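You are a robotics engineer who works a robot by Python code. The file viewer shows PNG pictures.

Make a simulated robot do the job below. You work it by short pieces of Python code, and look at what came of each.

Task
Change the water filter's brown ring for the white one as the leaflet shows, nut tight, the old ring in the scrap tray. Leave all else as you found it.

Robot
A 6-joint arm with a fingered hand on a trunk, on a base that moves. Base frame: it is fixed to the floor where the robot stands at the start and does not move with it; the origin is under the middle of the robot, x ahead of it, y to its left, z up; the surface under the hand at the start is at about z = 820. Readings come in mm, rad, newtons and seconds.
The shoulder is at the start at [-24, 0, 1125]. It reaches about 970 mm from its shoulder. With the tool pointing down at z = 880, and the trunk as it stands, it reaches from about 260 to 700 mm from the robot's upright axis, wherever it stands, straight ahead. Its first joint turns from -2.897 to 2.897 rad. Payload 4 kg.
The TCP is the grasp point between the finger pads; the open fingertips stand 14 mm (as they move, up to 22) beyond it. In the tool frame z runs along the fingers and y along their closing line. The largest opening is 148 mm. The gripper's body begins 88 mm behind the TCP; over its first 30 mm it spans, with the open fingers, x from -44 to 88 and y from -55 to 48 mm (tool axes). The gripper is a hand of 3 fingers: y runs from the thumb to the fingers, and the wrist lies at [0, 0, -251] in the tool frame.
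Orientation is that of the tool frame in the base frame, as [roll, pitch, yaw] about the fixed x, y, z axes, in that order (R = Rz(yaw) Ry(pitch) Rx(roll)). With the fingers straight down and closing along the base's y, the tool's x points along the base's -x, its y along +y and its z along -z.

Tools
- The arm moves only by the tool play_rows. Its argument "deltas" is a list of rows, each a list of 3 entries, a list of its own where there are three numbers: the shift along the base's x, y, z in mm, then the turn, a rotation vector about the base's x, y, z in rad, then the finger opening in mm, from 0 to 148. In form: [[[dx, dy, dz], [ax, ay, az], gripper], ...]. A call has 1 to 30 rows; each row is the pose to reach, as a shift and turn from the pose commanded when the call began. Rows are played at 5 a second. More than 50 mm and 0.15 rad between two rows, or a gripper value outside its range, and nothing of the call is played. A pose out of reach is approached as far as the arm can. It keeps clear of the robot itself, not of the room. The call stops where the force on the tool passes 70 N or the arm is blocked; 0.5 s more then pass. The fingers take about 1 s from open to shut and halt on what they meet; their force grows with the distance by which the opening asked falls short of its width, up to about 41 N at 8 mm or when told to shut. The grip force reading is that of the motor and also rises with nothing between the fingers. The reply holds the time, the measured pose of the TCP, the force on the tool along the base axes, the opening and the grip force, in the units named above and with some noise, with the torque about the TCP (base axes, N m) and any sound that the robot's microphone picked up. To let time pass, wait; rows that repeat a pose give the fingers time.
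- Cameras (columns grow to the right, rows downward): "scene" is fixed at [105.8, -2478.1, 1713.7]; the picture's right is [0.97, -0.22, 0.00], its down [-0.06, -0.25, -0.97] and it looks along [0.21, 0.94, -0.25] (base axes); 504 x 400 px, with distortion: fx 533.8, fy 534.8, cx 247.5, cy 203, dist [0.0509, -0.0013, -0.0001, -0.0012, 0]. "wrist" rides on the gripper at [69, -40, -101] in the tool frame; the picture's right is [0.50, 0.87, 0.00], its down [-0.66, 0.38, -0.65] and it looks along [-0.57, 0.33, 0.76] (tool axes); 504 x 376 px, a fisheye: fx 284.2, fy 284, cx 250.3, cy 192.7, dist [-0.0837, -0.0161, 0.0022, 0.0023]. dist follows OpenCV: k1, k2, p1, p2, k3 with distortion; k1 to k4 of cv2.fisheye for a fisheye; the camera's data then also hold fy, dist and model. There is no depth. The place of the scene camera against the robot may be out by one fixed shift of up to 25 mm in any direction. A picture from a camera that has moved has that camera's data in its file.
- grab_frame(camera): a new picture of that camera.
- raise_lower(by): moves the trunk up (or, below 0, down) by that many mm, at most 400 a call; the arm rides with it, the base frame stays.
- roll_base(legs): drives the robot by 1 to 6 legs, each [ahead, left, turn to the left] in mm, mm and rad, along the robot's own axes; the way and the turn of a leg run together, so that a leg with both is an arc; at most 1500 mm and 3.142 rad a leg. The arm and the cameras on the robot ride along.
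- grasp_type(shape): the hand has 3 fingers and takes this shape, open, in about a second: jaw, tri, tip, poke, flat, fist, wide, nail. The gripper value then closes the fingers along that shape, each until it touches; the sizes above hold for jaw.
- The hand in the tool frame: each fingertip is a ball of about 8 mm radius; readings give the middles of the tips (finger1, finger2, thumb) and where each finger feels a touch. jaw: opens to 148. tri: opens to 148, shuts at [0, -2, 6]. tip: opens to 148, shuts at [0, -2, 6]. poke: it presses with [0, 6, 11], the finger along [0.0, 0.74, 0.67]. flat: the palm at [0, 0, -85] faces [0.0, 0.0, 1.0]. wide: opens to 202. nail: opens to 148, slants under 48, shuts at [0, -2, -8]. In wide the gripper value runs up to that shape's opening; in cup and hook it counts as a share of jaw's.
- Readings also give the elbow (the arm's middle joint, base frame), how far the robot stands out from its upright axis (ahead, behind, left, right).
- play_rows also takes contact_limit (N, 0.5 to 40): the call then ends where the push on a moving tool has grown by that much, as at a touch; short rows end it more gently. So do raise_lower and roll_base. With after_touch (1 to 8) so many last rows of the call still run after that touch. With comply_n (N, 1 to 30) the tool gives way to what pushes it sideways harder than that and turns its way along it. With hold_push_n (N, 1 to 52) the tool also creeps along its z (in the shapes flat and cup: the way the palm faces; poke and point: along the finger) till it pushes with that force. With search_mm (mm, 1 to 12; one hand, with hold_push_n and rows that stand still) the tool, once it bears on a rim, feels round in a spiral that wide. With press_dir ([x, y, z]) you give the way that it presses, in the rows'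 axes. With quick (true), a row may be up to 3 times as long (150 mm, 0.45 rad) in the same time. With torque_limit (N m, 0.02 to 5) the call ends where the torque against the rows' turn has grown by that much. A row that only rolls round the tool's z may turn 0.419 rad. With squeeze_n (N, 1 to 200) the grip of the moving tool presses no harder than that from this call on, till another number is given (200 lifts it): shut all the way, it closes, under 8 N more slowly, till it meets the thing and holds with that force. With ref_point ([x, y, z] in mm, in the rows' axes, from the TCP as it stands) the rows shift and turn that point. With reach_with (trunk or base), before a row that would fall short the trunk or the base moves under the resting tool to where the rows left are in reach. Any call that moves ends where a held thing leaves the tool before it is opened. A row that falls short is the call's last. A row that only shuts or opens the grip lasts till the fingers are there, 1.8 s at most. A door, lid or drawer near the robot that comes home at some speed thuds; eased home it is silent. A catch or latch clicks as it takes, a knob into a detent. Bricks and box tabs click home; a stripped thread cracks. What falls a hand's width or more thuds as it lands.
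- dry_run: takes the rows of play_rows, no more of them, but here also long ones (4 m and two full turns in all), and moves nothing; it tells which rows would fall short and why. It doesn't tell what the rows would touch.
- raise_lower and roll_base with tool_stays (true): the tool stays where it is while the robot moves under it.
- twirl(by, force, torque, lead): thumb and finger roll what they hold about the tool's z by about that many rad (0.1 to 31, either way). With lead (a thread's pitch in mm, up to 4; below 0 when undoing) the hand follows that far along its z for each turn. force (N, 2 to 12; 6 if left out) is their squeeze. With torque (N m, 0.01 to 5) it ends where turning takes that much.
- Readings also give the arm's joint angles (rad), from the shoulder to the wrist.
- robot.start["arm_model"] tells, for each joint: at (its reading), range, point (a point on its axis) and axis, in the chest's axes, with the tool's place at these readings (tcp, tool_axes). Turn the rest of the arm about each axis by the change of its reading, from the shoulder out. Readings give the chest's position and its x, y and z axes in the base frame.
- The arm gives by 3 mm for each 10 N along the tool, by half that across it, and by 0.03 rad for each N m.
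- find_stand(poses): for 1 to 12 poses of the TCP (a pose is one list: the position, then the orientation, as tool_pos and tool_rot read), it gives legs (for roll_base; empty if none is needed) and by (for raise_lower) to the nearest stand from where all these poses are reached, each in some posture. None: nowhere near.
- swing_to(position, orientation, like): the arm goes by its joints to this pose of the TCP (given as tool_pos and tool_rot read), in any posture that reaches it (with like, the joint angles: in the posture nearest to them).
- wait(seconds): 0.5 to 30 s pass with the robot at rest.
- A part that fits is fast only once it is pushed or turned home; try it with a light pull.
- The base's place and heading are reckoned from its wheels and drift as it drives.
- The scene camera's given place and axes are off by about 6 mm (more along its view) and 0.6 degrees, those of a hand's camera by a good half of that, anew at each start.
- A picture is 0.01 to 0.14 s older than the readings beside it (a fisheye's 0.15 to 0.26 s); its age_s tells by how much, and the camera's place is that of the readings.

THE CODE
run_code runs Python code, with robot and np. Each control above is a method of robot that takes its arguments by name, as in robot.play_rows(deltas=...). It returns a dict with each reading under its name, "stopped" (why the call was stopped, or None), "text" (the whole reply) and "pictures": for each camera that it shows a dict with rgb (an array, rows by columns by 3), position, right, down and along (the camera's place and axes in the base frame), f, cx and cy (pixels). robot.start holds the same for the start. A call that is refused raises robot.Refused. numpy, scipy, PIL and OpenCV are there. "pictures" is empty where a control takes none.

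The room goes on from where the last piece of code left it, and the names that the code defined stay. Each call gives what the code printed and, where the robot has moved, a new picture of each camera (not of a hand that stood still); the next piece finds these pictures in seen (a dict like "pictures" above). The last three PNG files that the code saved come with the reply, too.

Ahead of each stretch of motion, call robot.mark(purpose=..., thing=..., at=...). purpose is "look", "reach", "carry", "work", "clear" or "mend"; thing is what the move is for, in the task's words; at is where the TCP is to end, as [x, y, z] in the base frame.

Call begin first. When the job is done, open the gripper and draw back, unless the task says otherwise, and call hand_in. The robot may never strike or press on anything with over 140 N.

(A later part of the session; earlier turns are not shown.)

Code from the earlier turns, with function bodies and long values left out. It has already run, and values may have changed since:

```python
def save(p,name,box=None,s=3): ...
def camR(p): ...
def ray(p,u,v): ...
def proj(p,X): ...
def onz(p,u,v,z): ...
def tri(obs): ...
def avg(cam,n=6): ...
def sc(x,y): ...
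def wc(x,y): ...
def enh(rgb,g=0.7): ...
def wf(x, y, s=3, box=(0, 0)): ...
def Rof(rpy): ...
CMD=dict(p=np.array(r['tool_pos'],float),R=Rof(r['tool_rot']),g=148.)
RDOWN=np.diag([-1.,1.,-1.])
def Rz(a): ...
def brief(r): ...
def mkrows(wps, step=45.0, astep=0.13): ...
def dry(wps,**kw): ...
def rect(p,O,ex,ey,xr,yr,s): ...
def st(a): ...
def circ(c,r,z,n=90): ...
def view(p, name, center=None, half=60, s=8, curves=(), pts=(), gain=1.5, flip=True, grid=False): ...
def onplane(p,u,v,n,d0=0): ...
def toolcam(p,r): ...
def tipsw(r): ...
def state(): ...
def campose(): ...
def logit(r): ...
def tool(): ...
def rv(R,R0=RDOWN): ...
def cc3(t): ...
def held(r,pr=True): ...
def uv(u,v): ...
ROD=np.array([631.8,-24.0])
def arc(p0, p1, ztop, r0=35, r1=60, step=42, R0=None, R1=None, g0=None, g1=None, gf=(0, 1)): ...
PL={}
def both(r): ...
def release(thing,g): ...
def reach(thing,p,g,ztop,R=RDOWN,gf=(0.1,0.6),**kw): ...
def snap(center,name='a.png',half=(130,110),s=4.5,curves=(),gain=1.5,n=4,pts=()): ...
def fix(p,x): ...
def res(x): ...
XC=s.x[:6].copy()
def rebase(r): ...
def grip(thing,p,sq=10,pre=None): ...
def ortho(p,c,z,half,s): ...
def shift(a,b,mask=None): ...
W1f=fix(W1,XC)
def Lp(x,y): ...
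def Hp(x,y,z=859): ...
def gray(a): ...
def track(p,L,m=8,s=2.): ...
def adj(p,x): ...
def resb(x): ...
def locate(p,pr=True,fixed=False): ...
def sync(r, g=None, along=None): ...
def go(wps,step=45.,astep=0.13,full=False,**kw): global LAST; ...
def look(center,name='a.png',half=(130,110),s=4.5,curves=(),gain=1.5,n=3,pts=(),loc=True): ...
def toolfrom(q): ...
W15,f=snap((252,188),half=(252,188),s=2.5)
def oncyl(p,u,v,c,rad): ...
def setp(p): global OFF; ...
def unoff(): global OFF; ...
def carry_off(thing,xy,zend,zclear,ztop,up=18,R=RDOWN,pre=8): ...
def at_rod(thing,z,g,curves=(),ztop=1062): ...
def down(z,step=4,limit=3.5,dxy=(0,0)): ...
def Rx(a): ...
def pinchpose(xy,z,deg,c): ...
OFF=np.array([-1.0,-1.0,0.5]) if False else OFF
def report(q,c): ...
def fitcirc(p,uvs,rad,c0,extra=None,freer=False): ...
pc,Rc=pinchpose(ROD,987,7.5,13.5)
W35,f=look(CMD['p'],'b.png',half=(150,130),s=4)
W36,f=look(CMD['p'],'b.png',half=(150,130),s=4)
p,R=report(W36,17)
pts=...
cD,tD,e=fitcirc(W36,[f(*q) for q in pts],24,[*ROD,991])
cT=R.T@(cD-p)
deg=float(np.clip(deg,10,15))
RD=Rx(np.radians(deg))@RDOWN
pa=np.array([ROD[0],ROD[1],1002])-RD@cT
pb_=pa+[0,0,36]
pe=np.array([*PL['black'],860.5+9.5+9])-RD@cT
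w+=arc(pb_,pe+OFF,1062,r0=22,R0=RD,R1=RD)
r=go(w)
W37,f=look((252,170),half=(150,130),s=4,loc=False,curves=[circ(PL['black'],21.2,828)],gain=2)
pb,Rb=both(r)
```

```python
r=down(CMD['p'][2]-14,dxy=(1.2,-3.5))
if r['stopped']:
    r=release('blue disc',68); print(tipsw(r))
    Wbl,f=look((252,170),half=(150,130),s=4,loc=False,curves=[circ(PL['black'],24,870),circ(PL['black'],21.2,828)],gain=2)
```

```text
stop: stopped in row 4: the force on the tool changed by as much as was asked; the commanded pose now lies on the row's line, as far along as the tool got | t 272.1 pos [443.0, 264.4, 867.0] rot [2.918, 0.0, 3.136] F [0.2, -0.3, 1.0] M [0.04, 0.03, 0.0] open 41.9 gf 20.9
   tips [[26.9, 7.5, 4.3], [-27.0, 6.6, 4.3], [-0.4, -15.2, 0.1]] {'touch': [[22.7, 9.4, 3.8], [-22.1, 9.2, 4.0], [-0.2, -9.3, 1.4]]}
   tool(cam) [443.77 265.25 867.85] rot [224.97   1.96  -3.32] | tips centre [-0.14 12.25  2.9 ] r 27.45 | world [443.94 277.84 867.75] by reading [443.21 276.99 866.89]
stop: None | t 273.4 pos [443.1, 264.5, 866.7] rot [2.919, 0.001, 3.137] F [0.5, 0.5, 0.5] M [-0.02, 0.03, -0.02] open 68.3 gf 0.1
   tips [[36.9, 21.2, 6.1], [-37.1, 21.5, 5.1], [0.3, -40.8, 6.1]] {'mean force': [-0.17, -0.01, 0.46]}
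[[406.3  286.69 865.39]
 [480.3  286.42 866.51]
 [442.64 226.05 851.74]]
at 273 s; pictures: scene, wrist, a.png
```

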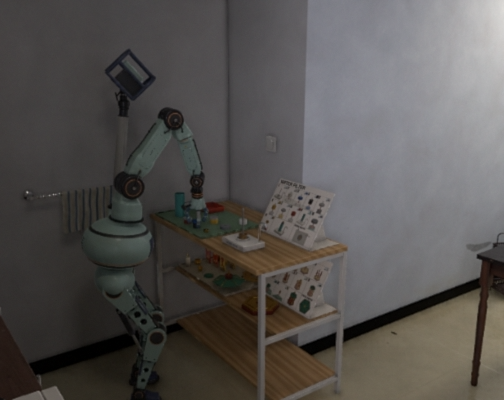

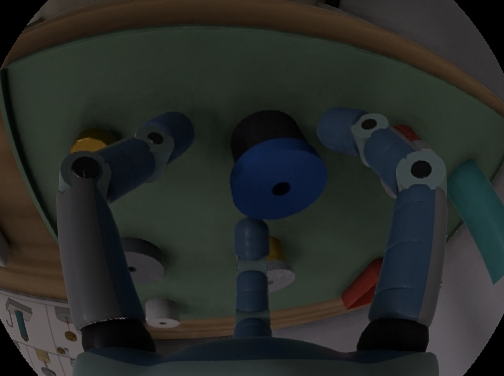

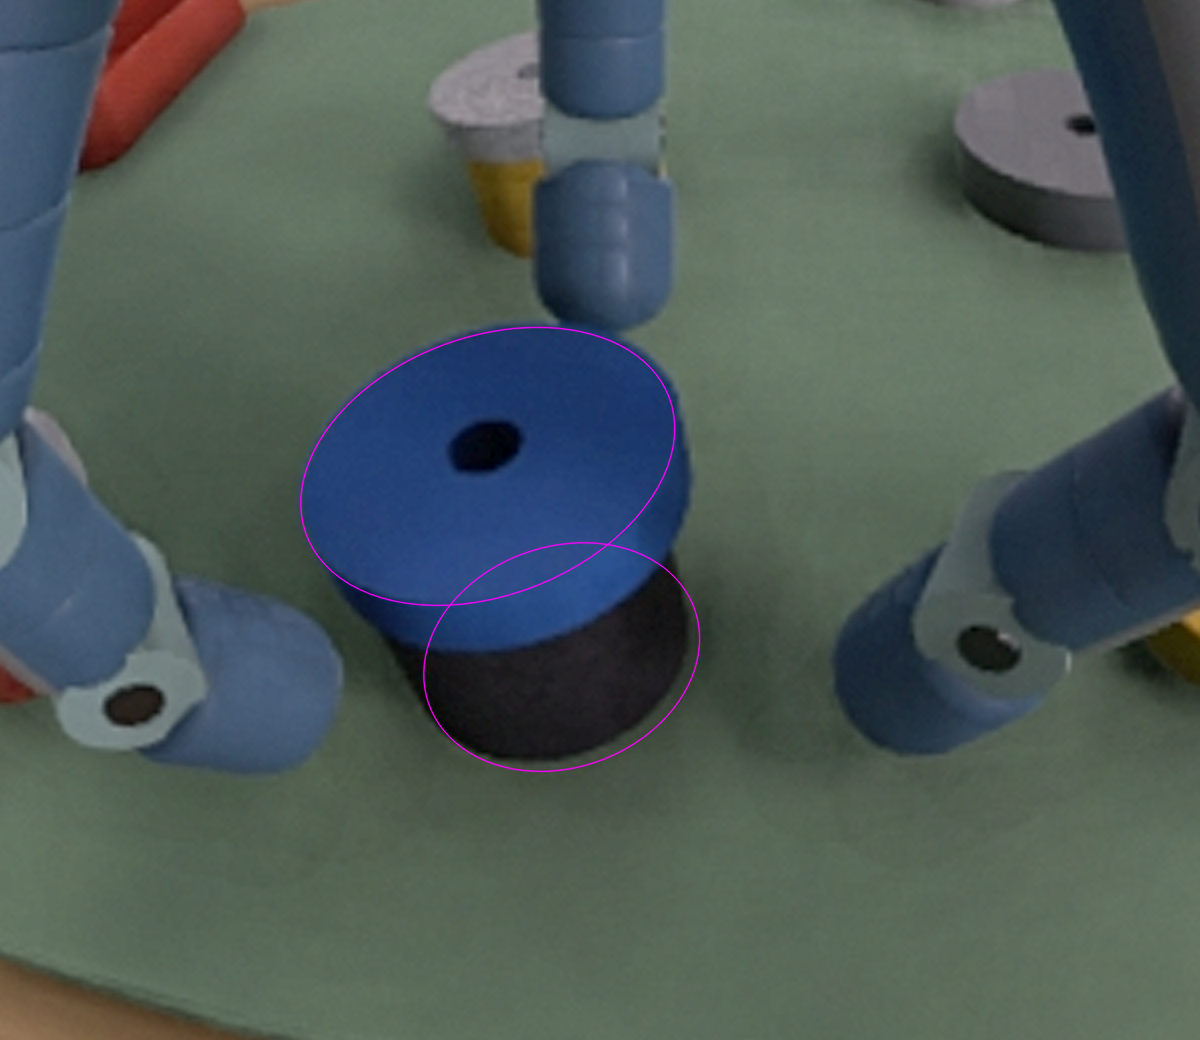

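```python
PL['blue']=np.array([443.2,282.2,870.3])
W15f=fix(W15,XC)
def w25(x,y): return (252-(x/2.5-252),188-(y/2.5-188))
for nm,a,b in[('FL',(368,543),(575,243)),('FR',(543,563),(808,262)),('NR',(497,712),(818,398))]:
    print(nm,tri([(W1f,*wf(*a)),(W15f,*w25(*b))]))
print(onz(W1f,*wf(313,672),853))
unoff()
pT,RT=pinchpose(ROD,930,16,22)
r=reach('brown ring',pT,60,1068,R=RT,r0=50,r1=30,gf=(0.2,0.6))
W38,f=look([*ROD,870],half=(110,90),s=6,curves=[circ(ROD,21.2,875.5),circ(ROD,21.2,849.3),circ(ROD,36,857),circ(ROD,36,849.3)])
p,R=report(W38,20)
```

```text
FL (array([592.81, 687.11, 862.31]), [1.5, 1.5])
FR (array([648.36, 563.5 , 859.05]), [0.7, 0.7])
NR (array([546.2 , 521.02, 854.31]), [1.9, 1.9])
[493.89 651.3  853.  ]
stop: None | t 277.4 pos [630.4, -47.1, 931.4] rot [2.865, 0.004, -3.139] F [-0.7, 0.0, 0.1] M [0.01, 0.01, -0.02] open 60.1 gf 0.2
   tips [[33.2, 19.3, 5.6], [-33.1, 18.6, 5.8], [0.1, -37.5, 5.5]] {}
   tool(cam) [631.76 -46.17 931.66] rot [275.6   -5.92   3.  ] | tips centre [0.25 0.46 5.63] r 37.96 | world [631.54 -44.2  926.36] by reading [630.17 -45.12 926.11]
   locate: n 8 corr [1.05 0.09 1.83 1.3  2.55 0.05] rms 0.19 age 0.195
vision [632.58 -45.97 933.4 ] [-2.35 -3.71  2.19] readings [631.08 -46.64 931.53] cmd [631.8  -46.66 929.22]
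rod top in tool [  0.44  42.43 -68.93] | at palm edge [  0.35  49.27 -93.  ] | at tips [ 0.73 21.28  5.5 ]
tips [[599.3, -25.9, 933.2], [665.6, -26.4, 933.0], [632.6, -80.5, 917.9]]
at 277 s; pictures: scene, wrist, a.png
```

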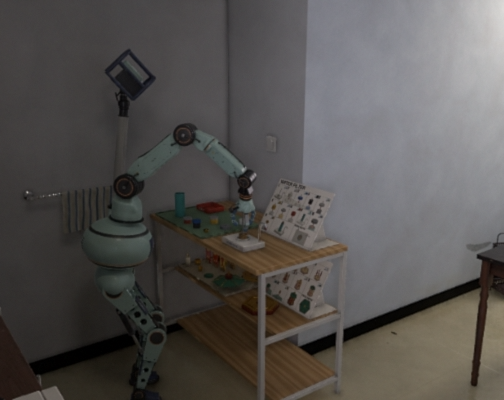

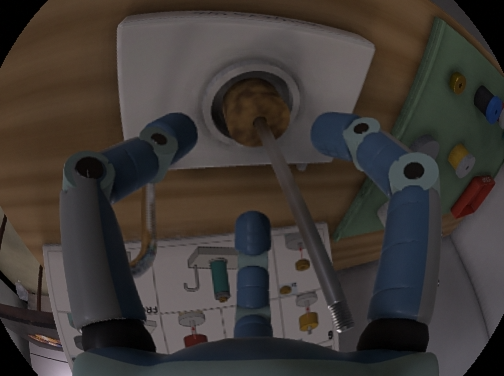

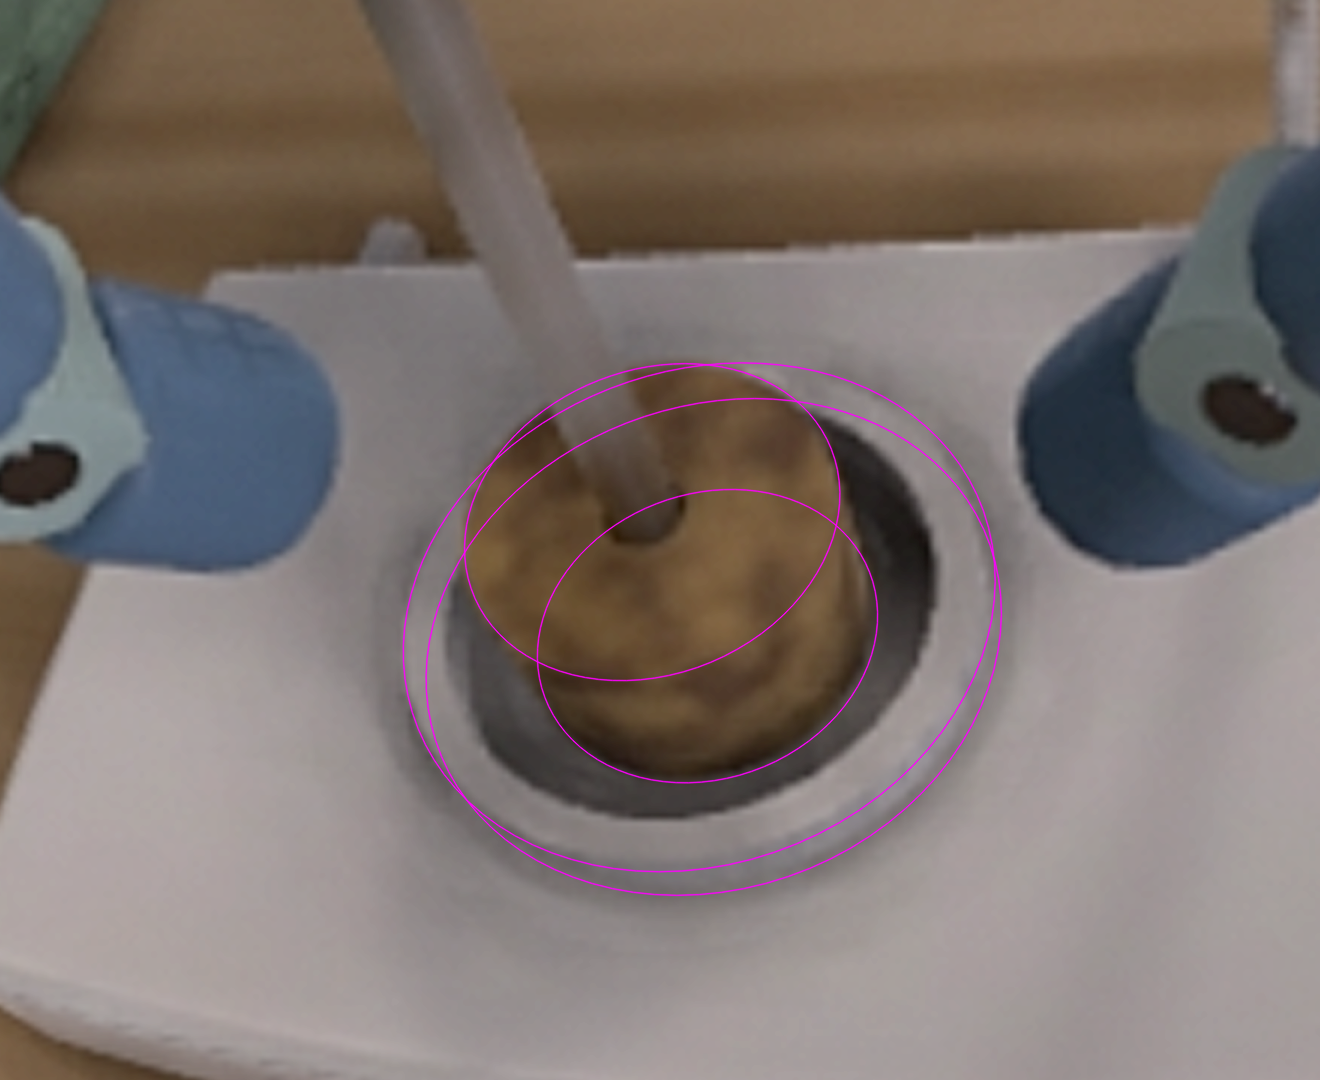

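```python
setp([632.2,-46.1,932.0])
pT2,_=pinchpose(ROD,874,16,22)
robot.mark(purpose="reach",thing="brown ring",at=[float(x) for x in pT2])
r=go([([pT2[0]+0.3,pT2[1]-0.3,926],None,60),([pT2[0]+0.3,pT2[1]-0.3,882],None,55),([pT2[0]+0.3,pT2[1],873.2],None,55,3)],step=5,contact_limit=4); held(r)
W39,f=look([*ROD,870],half=(170,140),s=4,curves=[circ(ROD,21.2,875.5),circ(ROD,36,857)])
p,R=report(W39,20)
```

```text
stop: stopped in row 14: the force on the tool changed by as much as was asked; the commanded pose now lies on the row's line, as far along as the tool got | t 281.1 pos [631.1, -47.3, 875.5] rot [2.867, 0.006, -3.139] F [0.3, -0.1, 2.0] M [-0.02, -0.01, 0.0] open 54.7 gf 0.0
   tips [[31.7, 18.2, 5.8], [-30.6, 18.1, 6.1], [-0.4, -35.0, 6.5]] {'touch': [None, None, [2.1, -37.7, 15.1]]}
   tool(cam) [632.06 -48.31 874.57] rot [274.26  -5.79   2.46] | tips centre [0.58 0.69 6.13] r 35.71 | world [631.52 -45.98 868.85] by reading [630.55 -44.97 869.78]
   locate: n 6 corr [-0.42  1.56 -1.72 -0.01 -1.05  0.16] rms 0.51 age 0.182
vision [631.73 -46.74 872.93] [-5.01 -7.11  1.79] readings [631.58 -47.8  875.04] cmd [632.1  -46.74 875.52]
rod top in tool [  -1.1    59.36 -127.04] | at palm edge [ -0.85  49.78 -93.  ] | at tips [-0.12 22.07  5.5 ]
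tips [[600.0, -27.7, 872.0], [662.3, -27.6, 872.2], [632.3, -78.7, 857.2]]
at 281 s; pictures: scene, wrist, a.png
```

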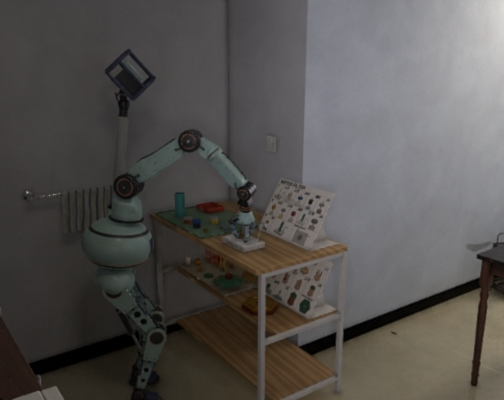

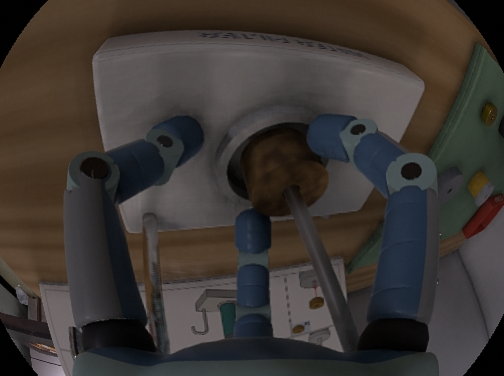

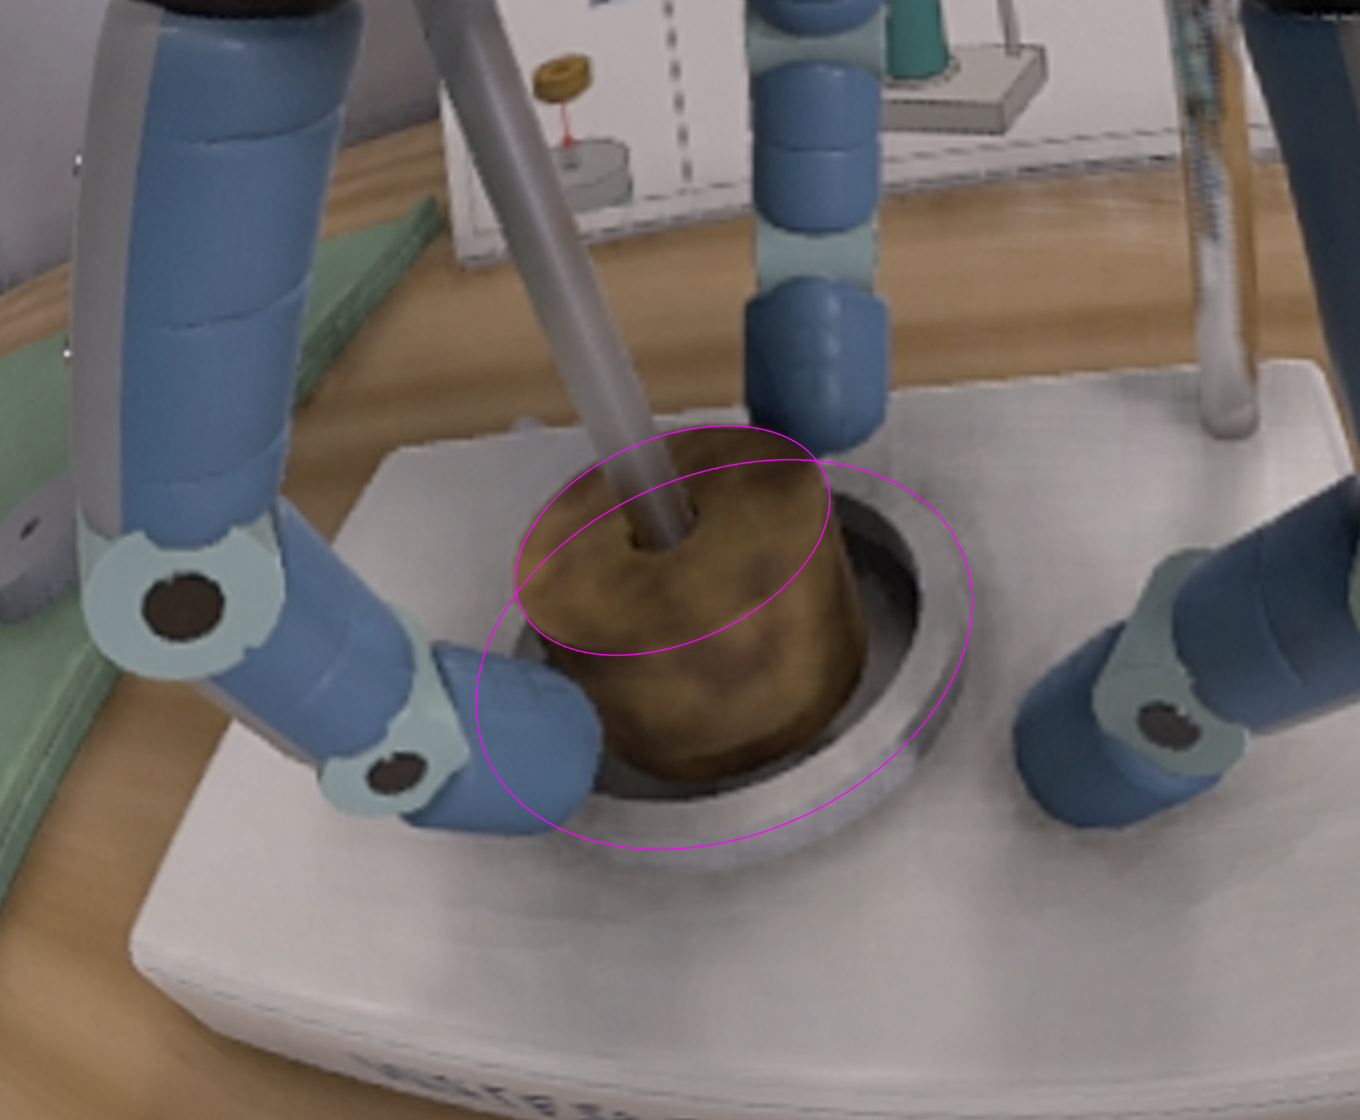

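```python
r=go([(CMD['p']+[0,0.2,-0.3],None,48),(CMD['p']+[0,0.5,-1.3],None,44),(None,None,28)],squeeze_n=5); held(r)
W40,f=look([*ROD,870],half=(170,140),s=4,curves=[circ(ROD,21.2,875.5)])
p,R=report(W40,20)
```

```text
stop: None | t 287.1 pos [631.3, -45.3, 873.1] rot [2.86, 0.006, 3.141] F [1.1, -1.8, 2.2] M [0.26, 0.03, -0.02] open 44.9 gf 4.9
   tips [[25.5, 13.3, 4.7], [-26.1, 12.6, 4.4], [-0.5, -26.8, 3.4]] {'touch': [[19.4, 16.0, 5.2], [-20.9, 15.4, 5.3], None]}
   tool(cam) [631.12 -45.99 874.09] rot [281.9   -4.89   1.68] | tips centre [-0.14  1.45  4.17] r 28.25 | world [631.28 -43.44 870.49] by reading [631.47 -42.75 869.5 ]
   locate: n 6 corr [ 0.14  0.93 -2.19 -0.23 -1.    0.46] rms 0.5 age 0.191
vision [631.32 -45.05 871.95] [ 2.37 -6.09  1.44] readings [631.21 -45.64 873.6 ] cmd [632.1  -46.24 874.22]
rod top in tool [  -1.36   58.94 -128.  ] | at palm edge [ -1.14  48.82 -93.  ] | at tips [-0.51 20.32  5.5 ]
tips [[605.8, -31.0, 871.0], [657.4, -31.7, 871.4], [631.9, -69.8, 861.2]]
at 289 s; pictures: scene, wrist, a.png
```

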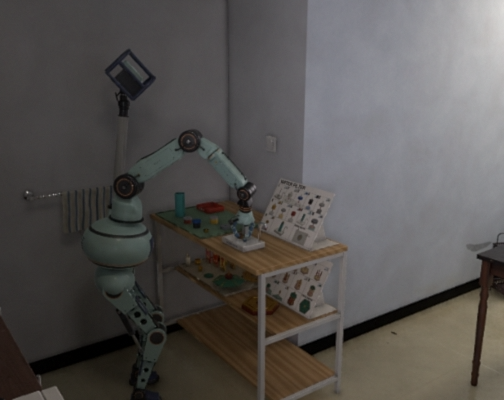

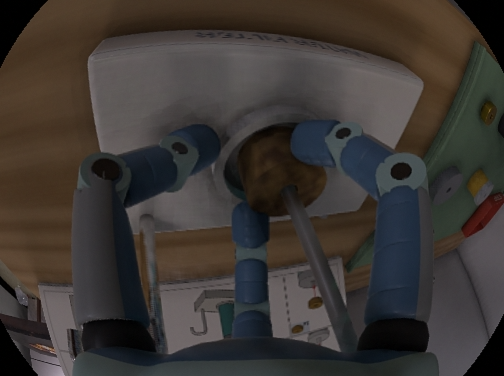

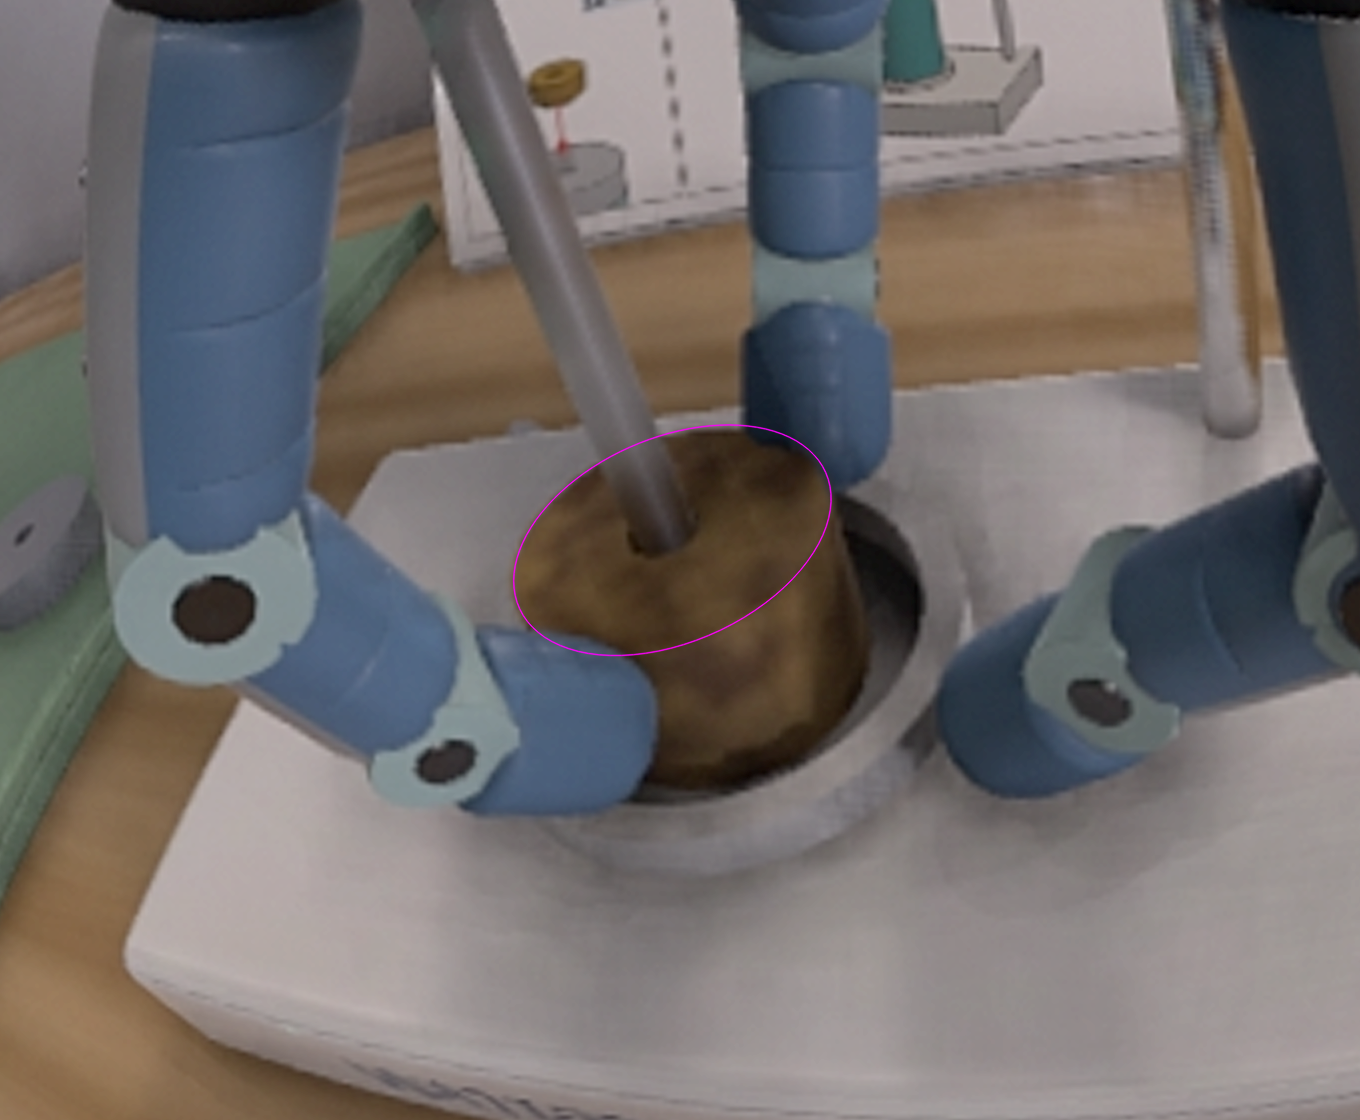

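```python
setp([631.4,-45.9,873.0])
TRAY=np.array([562.,600.])
robot.mark(purpose="carry",thing="brown ring",at=[*map(float,TRAY),856])
pa,Ra=pinchpose(ROD,878,16,21.8); pb_,_=pinchpose(ROD,926,16,21.8); pc,_=pinchpose(ROD,950,16,20)
r=go([(pa,Ra,None),(pb_,None,None,14),(pc,None,None,13)]); held(r)
if r.get('touch') and r['touch'][0] is not None and r['touch'][1] is not None:
    pd,_=pinchpose(ROD,985,15,15.5)
    r=go([(pd,Rx(np.radians(15))@RDOWN,0,6),(None,None,0)],squeeze_n=18); held(r)
W41,f=look(CMD['p'],half=(150,130),s=4)
p,R=report(W41,17)
```

```text
stop: None | t 291.6 pos [630.5, -45.1, 950.6] rot [2.867, -0.002, -3.141] F [-0.3, -0.2, -0.9] M [0.03, 0.02, -0.01] open 44.3 gf 4.9
   tips [[25.5, 13.3, 4.7], [-24.8, 11.6, 5.3], [-0.5, -26.8, 3.4]] {'touch': [[18.8, 14.9, 6.0], [-19.3, 13.6, 4.2], None]}
   tool(cam) [631.95 -45.66 949.96] rot [274.01   2.16  -2.27] | tips centre [0.74 0.87 4.47] r 27.7 | world [631.2  -43.61 945.9 ] by reading [629.75 -43.05 946.54]
stop: None | t 293.7 pos [633.5, -40.8, 985.0] rot [2.88, 0.006, 3.14] F [-0.4, 2.6, -1.0] M [0.0, -0.01, 0.02] open 38.3 gf 17.4
   tips [[23.8, 7.1, 2.1], [-22.9, 6.1, 2.7], [-0.2, -13.0, -1.3]] {'touch': [[19.2, 8.5, 4.4], [-18.2, 8.1, 4.4], None]}
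   tool(cam) [632.85 -42.86 984.88] rot [264.94  -4.88   0.84] | tips centre [ 0.36 10.71  1.17] r 23.71 | world [632.48 -32.22 986.56] by reading [633.15 -30.15 986.64]
   locate: n 13 corr [-1.1   1.28 -1.12 -0.92 -2.68 -2.47] rms 0.19 age 0.197
vision [632.15 -41.82 983.89] [ 2.35 -7.56 -2.26] readings [633.17 -41.82 984.94] cmd [631.8 -40.4 986.3]
rod top in tool [  0.18  24.36 -21.8 ] | at palm edge [ -0.37  43.62 -93.  ] | at tips [ 0.4  16.98  5.5 ]
tips [[608.4, -34.4, 983.5], [655.1, -35.3, 983.1], [632.3, -54.7, 981.8]]
at 296 s; pictures: scene, wrist, a.png
```

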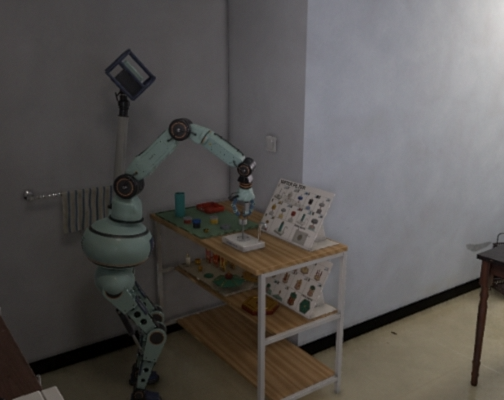

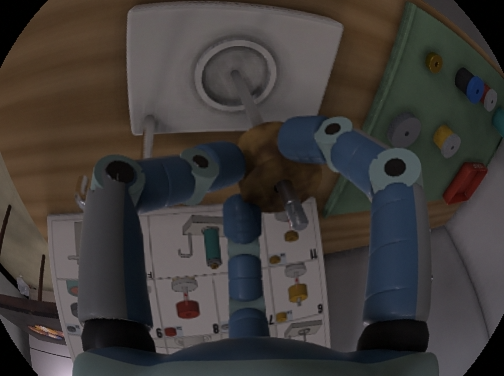

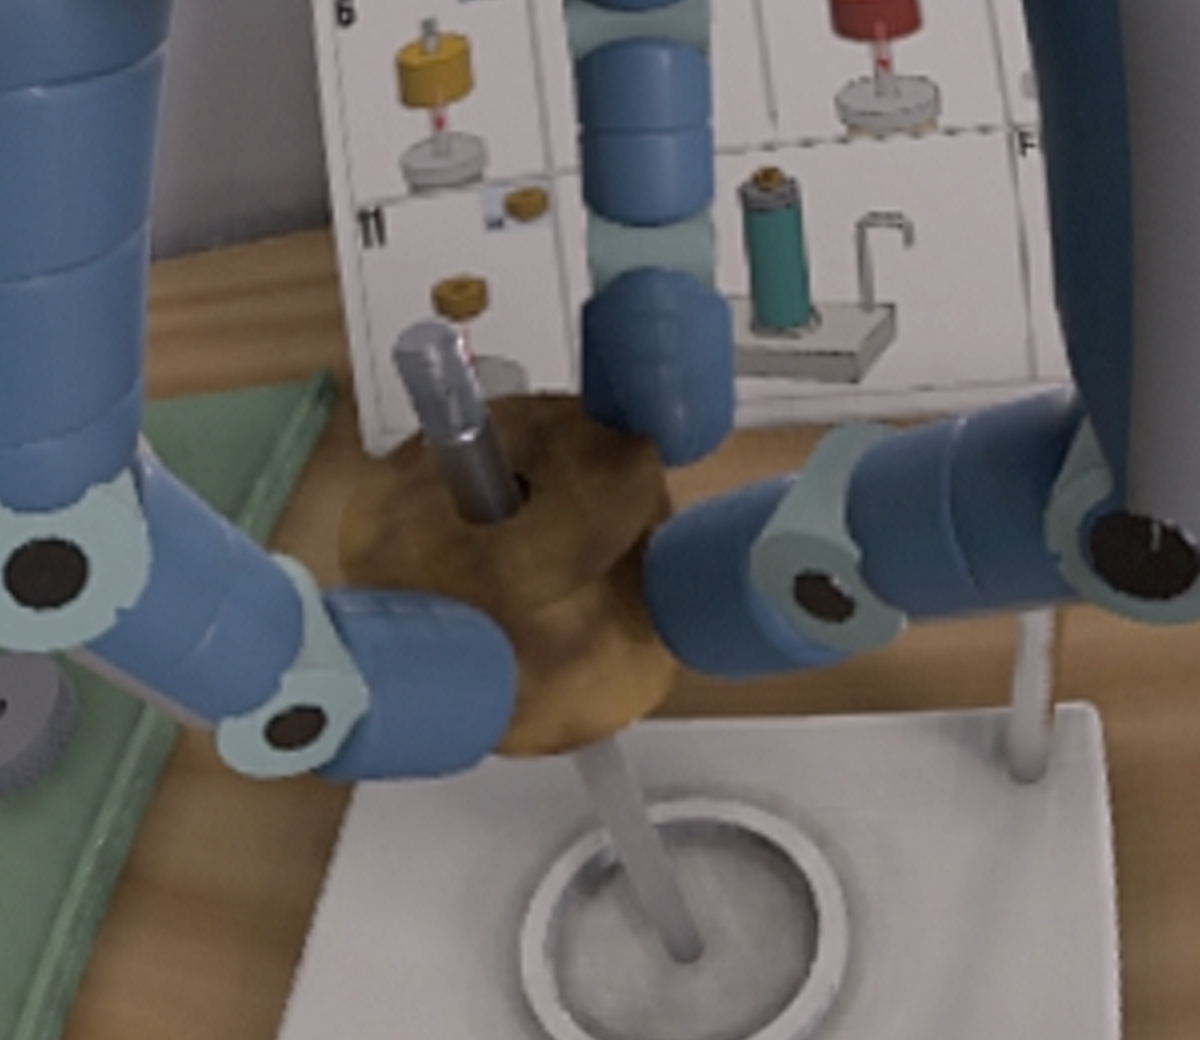

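```python
W42=avg('wrist',4)
a=W41['rgb'].astype(float); b=W42['rgb'].astype(float)
fa=view(W41,'a.png',(272,165),(70,65),8,gain=2.2); fb=view(W42,'b.png',(272,165),(70,65),8,gain=2.2)
for nm,(u,v,h) in dict(ring=(272,172,14),f1=(303,140,18),f2=(242,215,16),th=(222,163,18),rodtop=(297,218,10),collar=(235,75,30)).items():
    A=W41['rgb'][v-h:v+h,u-h:u+h]; B=W42['rgb'][v-h:v+h,u-h:u+h]
    try: print(nm,shift(A,B))
    except Exception as e: print(nm,'-')
```

```text
ring (array([0.05, 0.03], dtype=float32), 0.9978276253844535)
f1 (array([ 0.01, -0.05], dtype=float32), 0.9987908968226291)
f2 (array([-0.02, -0.  ], dtype=float32), 0.9996972160651753)
th (array([0.02, 0.02], dtype=float32), 0.9996685510725933)
rodtop (array([ 0.03, -0.04], dtype=float32), 0.9993937347810596)
collar (array([-0.02,  0.02], dtype=float32), 0.9986889679757937)
at 299 s; pictures: a.png, b.png
```

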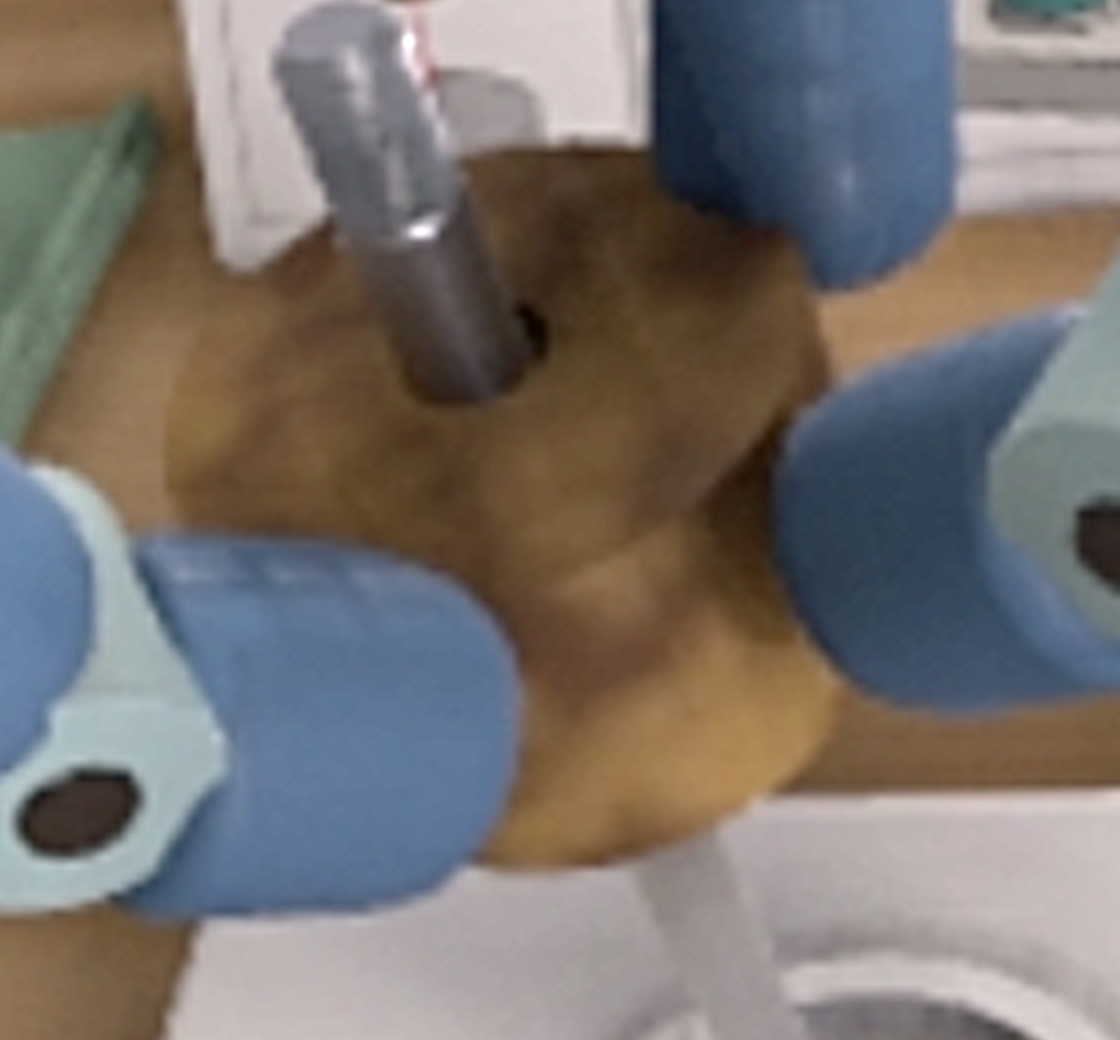

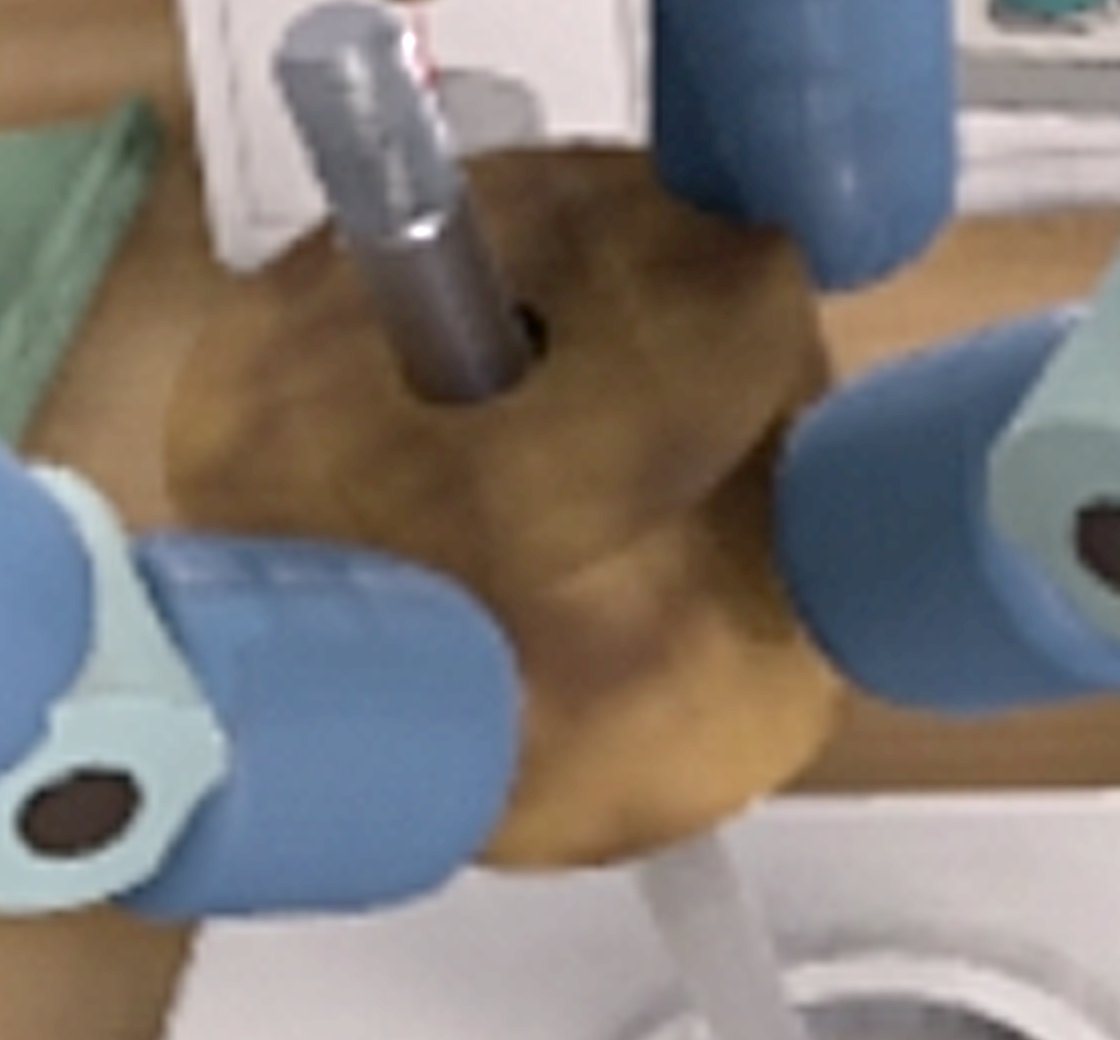

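```python
robot.mark(purpose="carry",thing="brown ring",at=[568,603,855])
p0=CMD['p'].copy(); p1=p0+[-0.3,1.5,10]; p2=p0+[-0.3,1.5,58]
pe=np.array([568,603,872.])+OFF
w=[(p1,None,None,10),(p2,None,None,13)]+arc(p2,pe,1066,r0=22,r1=70,step=40)
print(len(mkrows(w)[0]))
r=go(w); held(r); unoff()
W43,f=look((252,188),half=(252,188),s=2.6,loc=False,gain=1.8)
```

```text
29
stop: None | t 305.1 pos [566.7, 603.7, 871.6] rot [2.881, 0.005, 3.14] F [-0.5, 0.3, 0.1] M [0.0, -0.02, 0.0] open 37.7 gf 18.3
   tips [[23.5, 6.3, 3.5], [-22.8, 4.5, 3.0], [-0.2, -13.0, -1.3]] {'touch': [[19.0, 6.9, 4.7], [-17.9, 6.1, 5.1], None]}
   tool(cam) [565.31 602.65 872.  ] rot [259.57  -6.     0.23] | tips centre [ 0.14 10.78  1.73] r 23.79 | world [565.17 613.51 873.09] by reading [566.57 614.57 872.7 ]
at 306 s; pictures: scene, wrist, a.png
```

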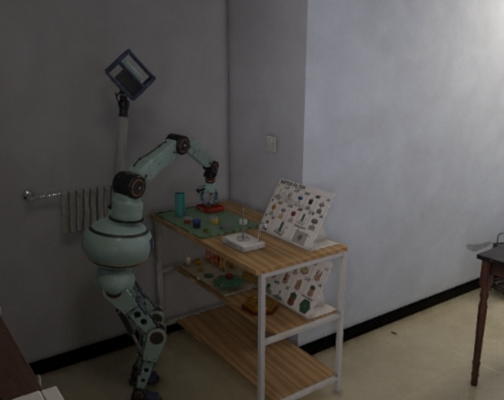

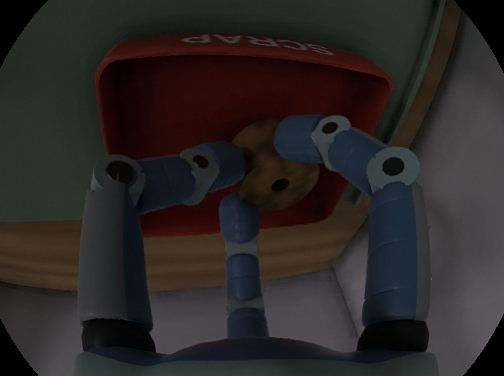

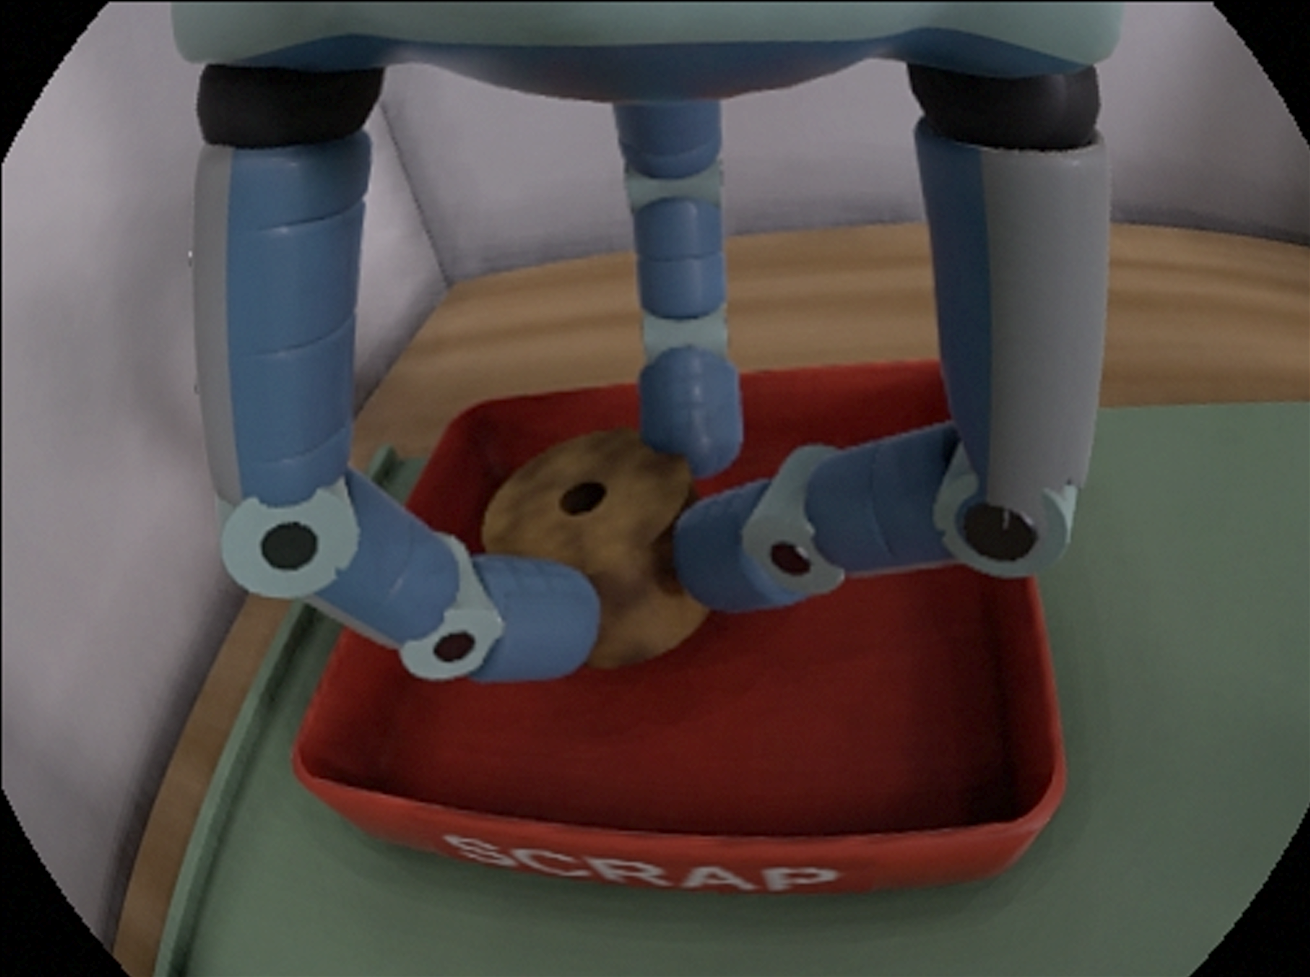

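```python
r=down(845,step=5)
if r['stopped']:
    r=release('brown ring',56); print(tipsw(r))
    W44,f=look((252,188),half=(252,188),s=2.6,loc=False,gain=1.8)
```

```text
stop: stopped in row 5: the force on the tool changed by as much as was asked; the commanded pose now lies on the row's line, as far along as the tool got | t 309.5 pos [566.6, 602.8, 858.3] rot [2.881, 0.005, 3.14] F [0.2, -0.1, 1.5] M [0.01, -0.03, 0.0] open 38.2 gf 18.1
   tips [[22.6, 5.1, 3.2], [-23.0, 4.1, 3.1], [-0.2, -13.0, -1.3]] {'touch': [[18.7, 7.5, 4.5], [-18.5, 6.7, 5.6], None]}
   tool(cam) [567.61 601.76 858.33] rot [259.22  -5.36   0.65] | tips centre [-0.33 10.58  1.67] r 23.58 | world [567.94 612.41 859.44] by reading [566.94 613.45 859.42]
stop: None | t 311.1 pos [566.7, 602.9, 858.1] rot [2.881, 0.005, 3.14] F [-0.1, 0.7, -0.4] M [-0.01, 0.03, -0.01] open 55.1 gf 0.1
   tips [[31.0, 18.2, 6.6], [-30.5, 17.6, 5.9], [0.0, -34.9, 6.6]] {'mean force': [-0.14, 0.08, 0.27]}
[[535.74 622.24 856.26]
 [597.23 621.38 857.09]
 [566.73 570.88 842.73]]
at 311 s; pictures: scene, wrist, a.png
```

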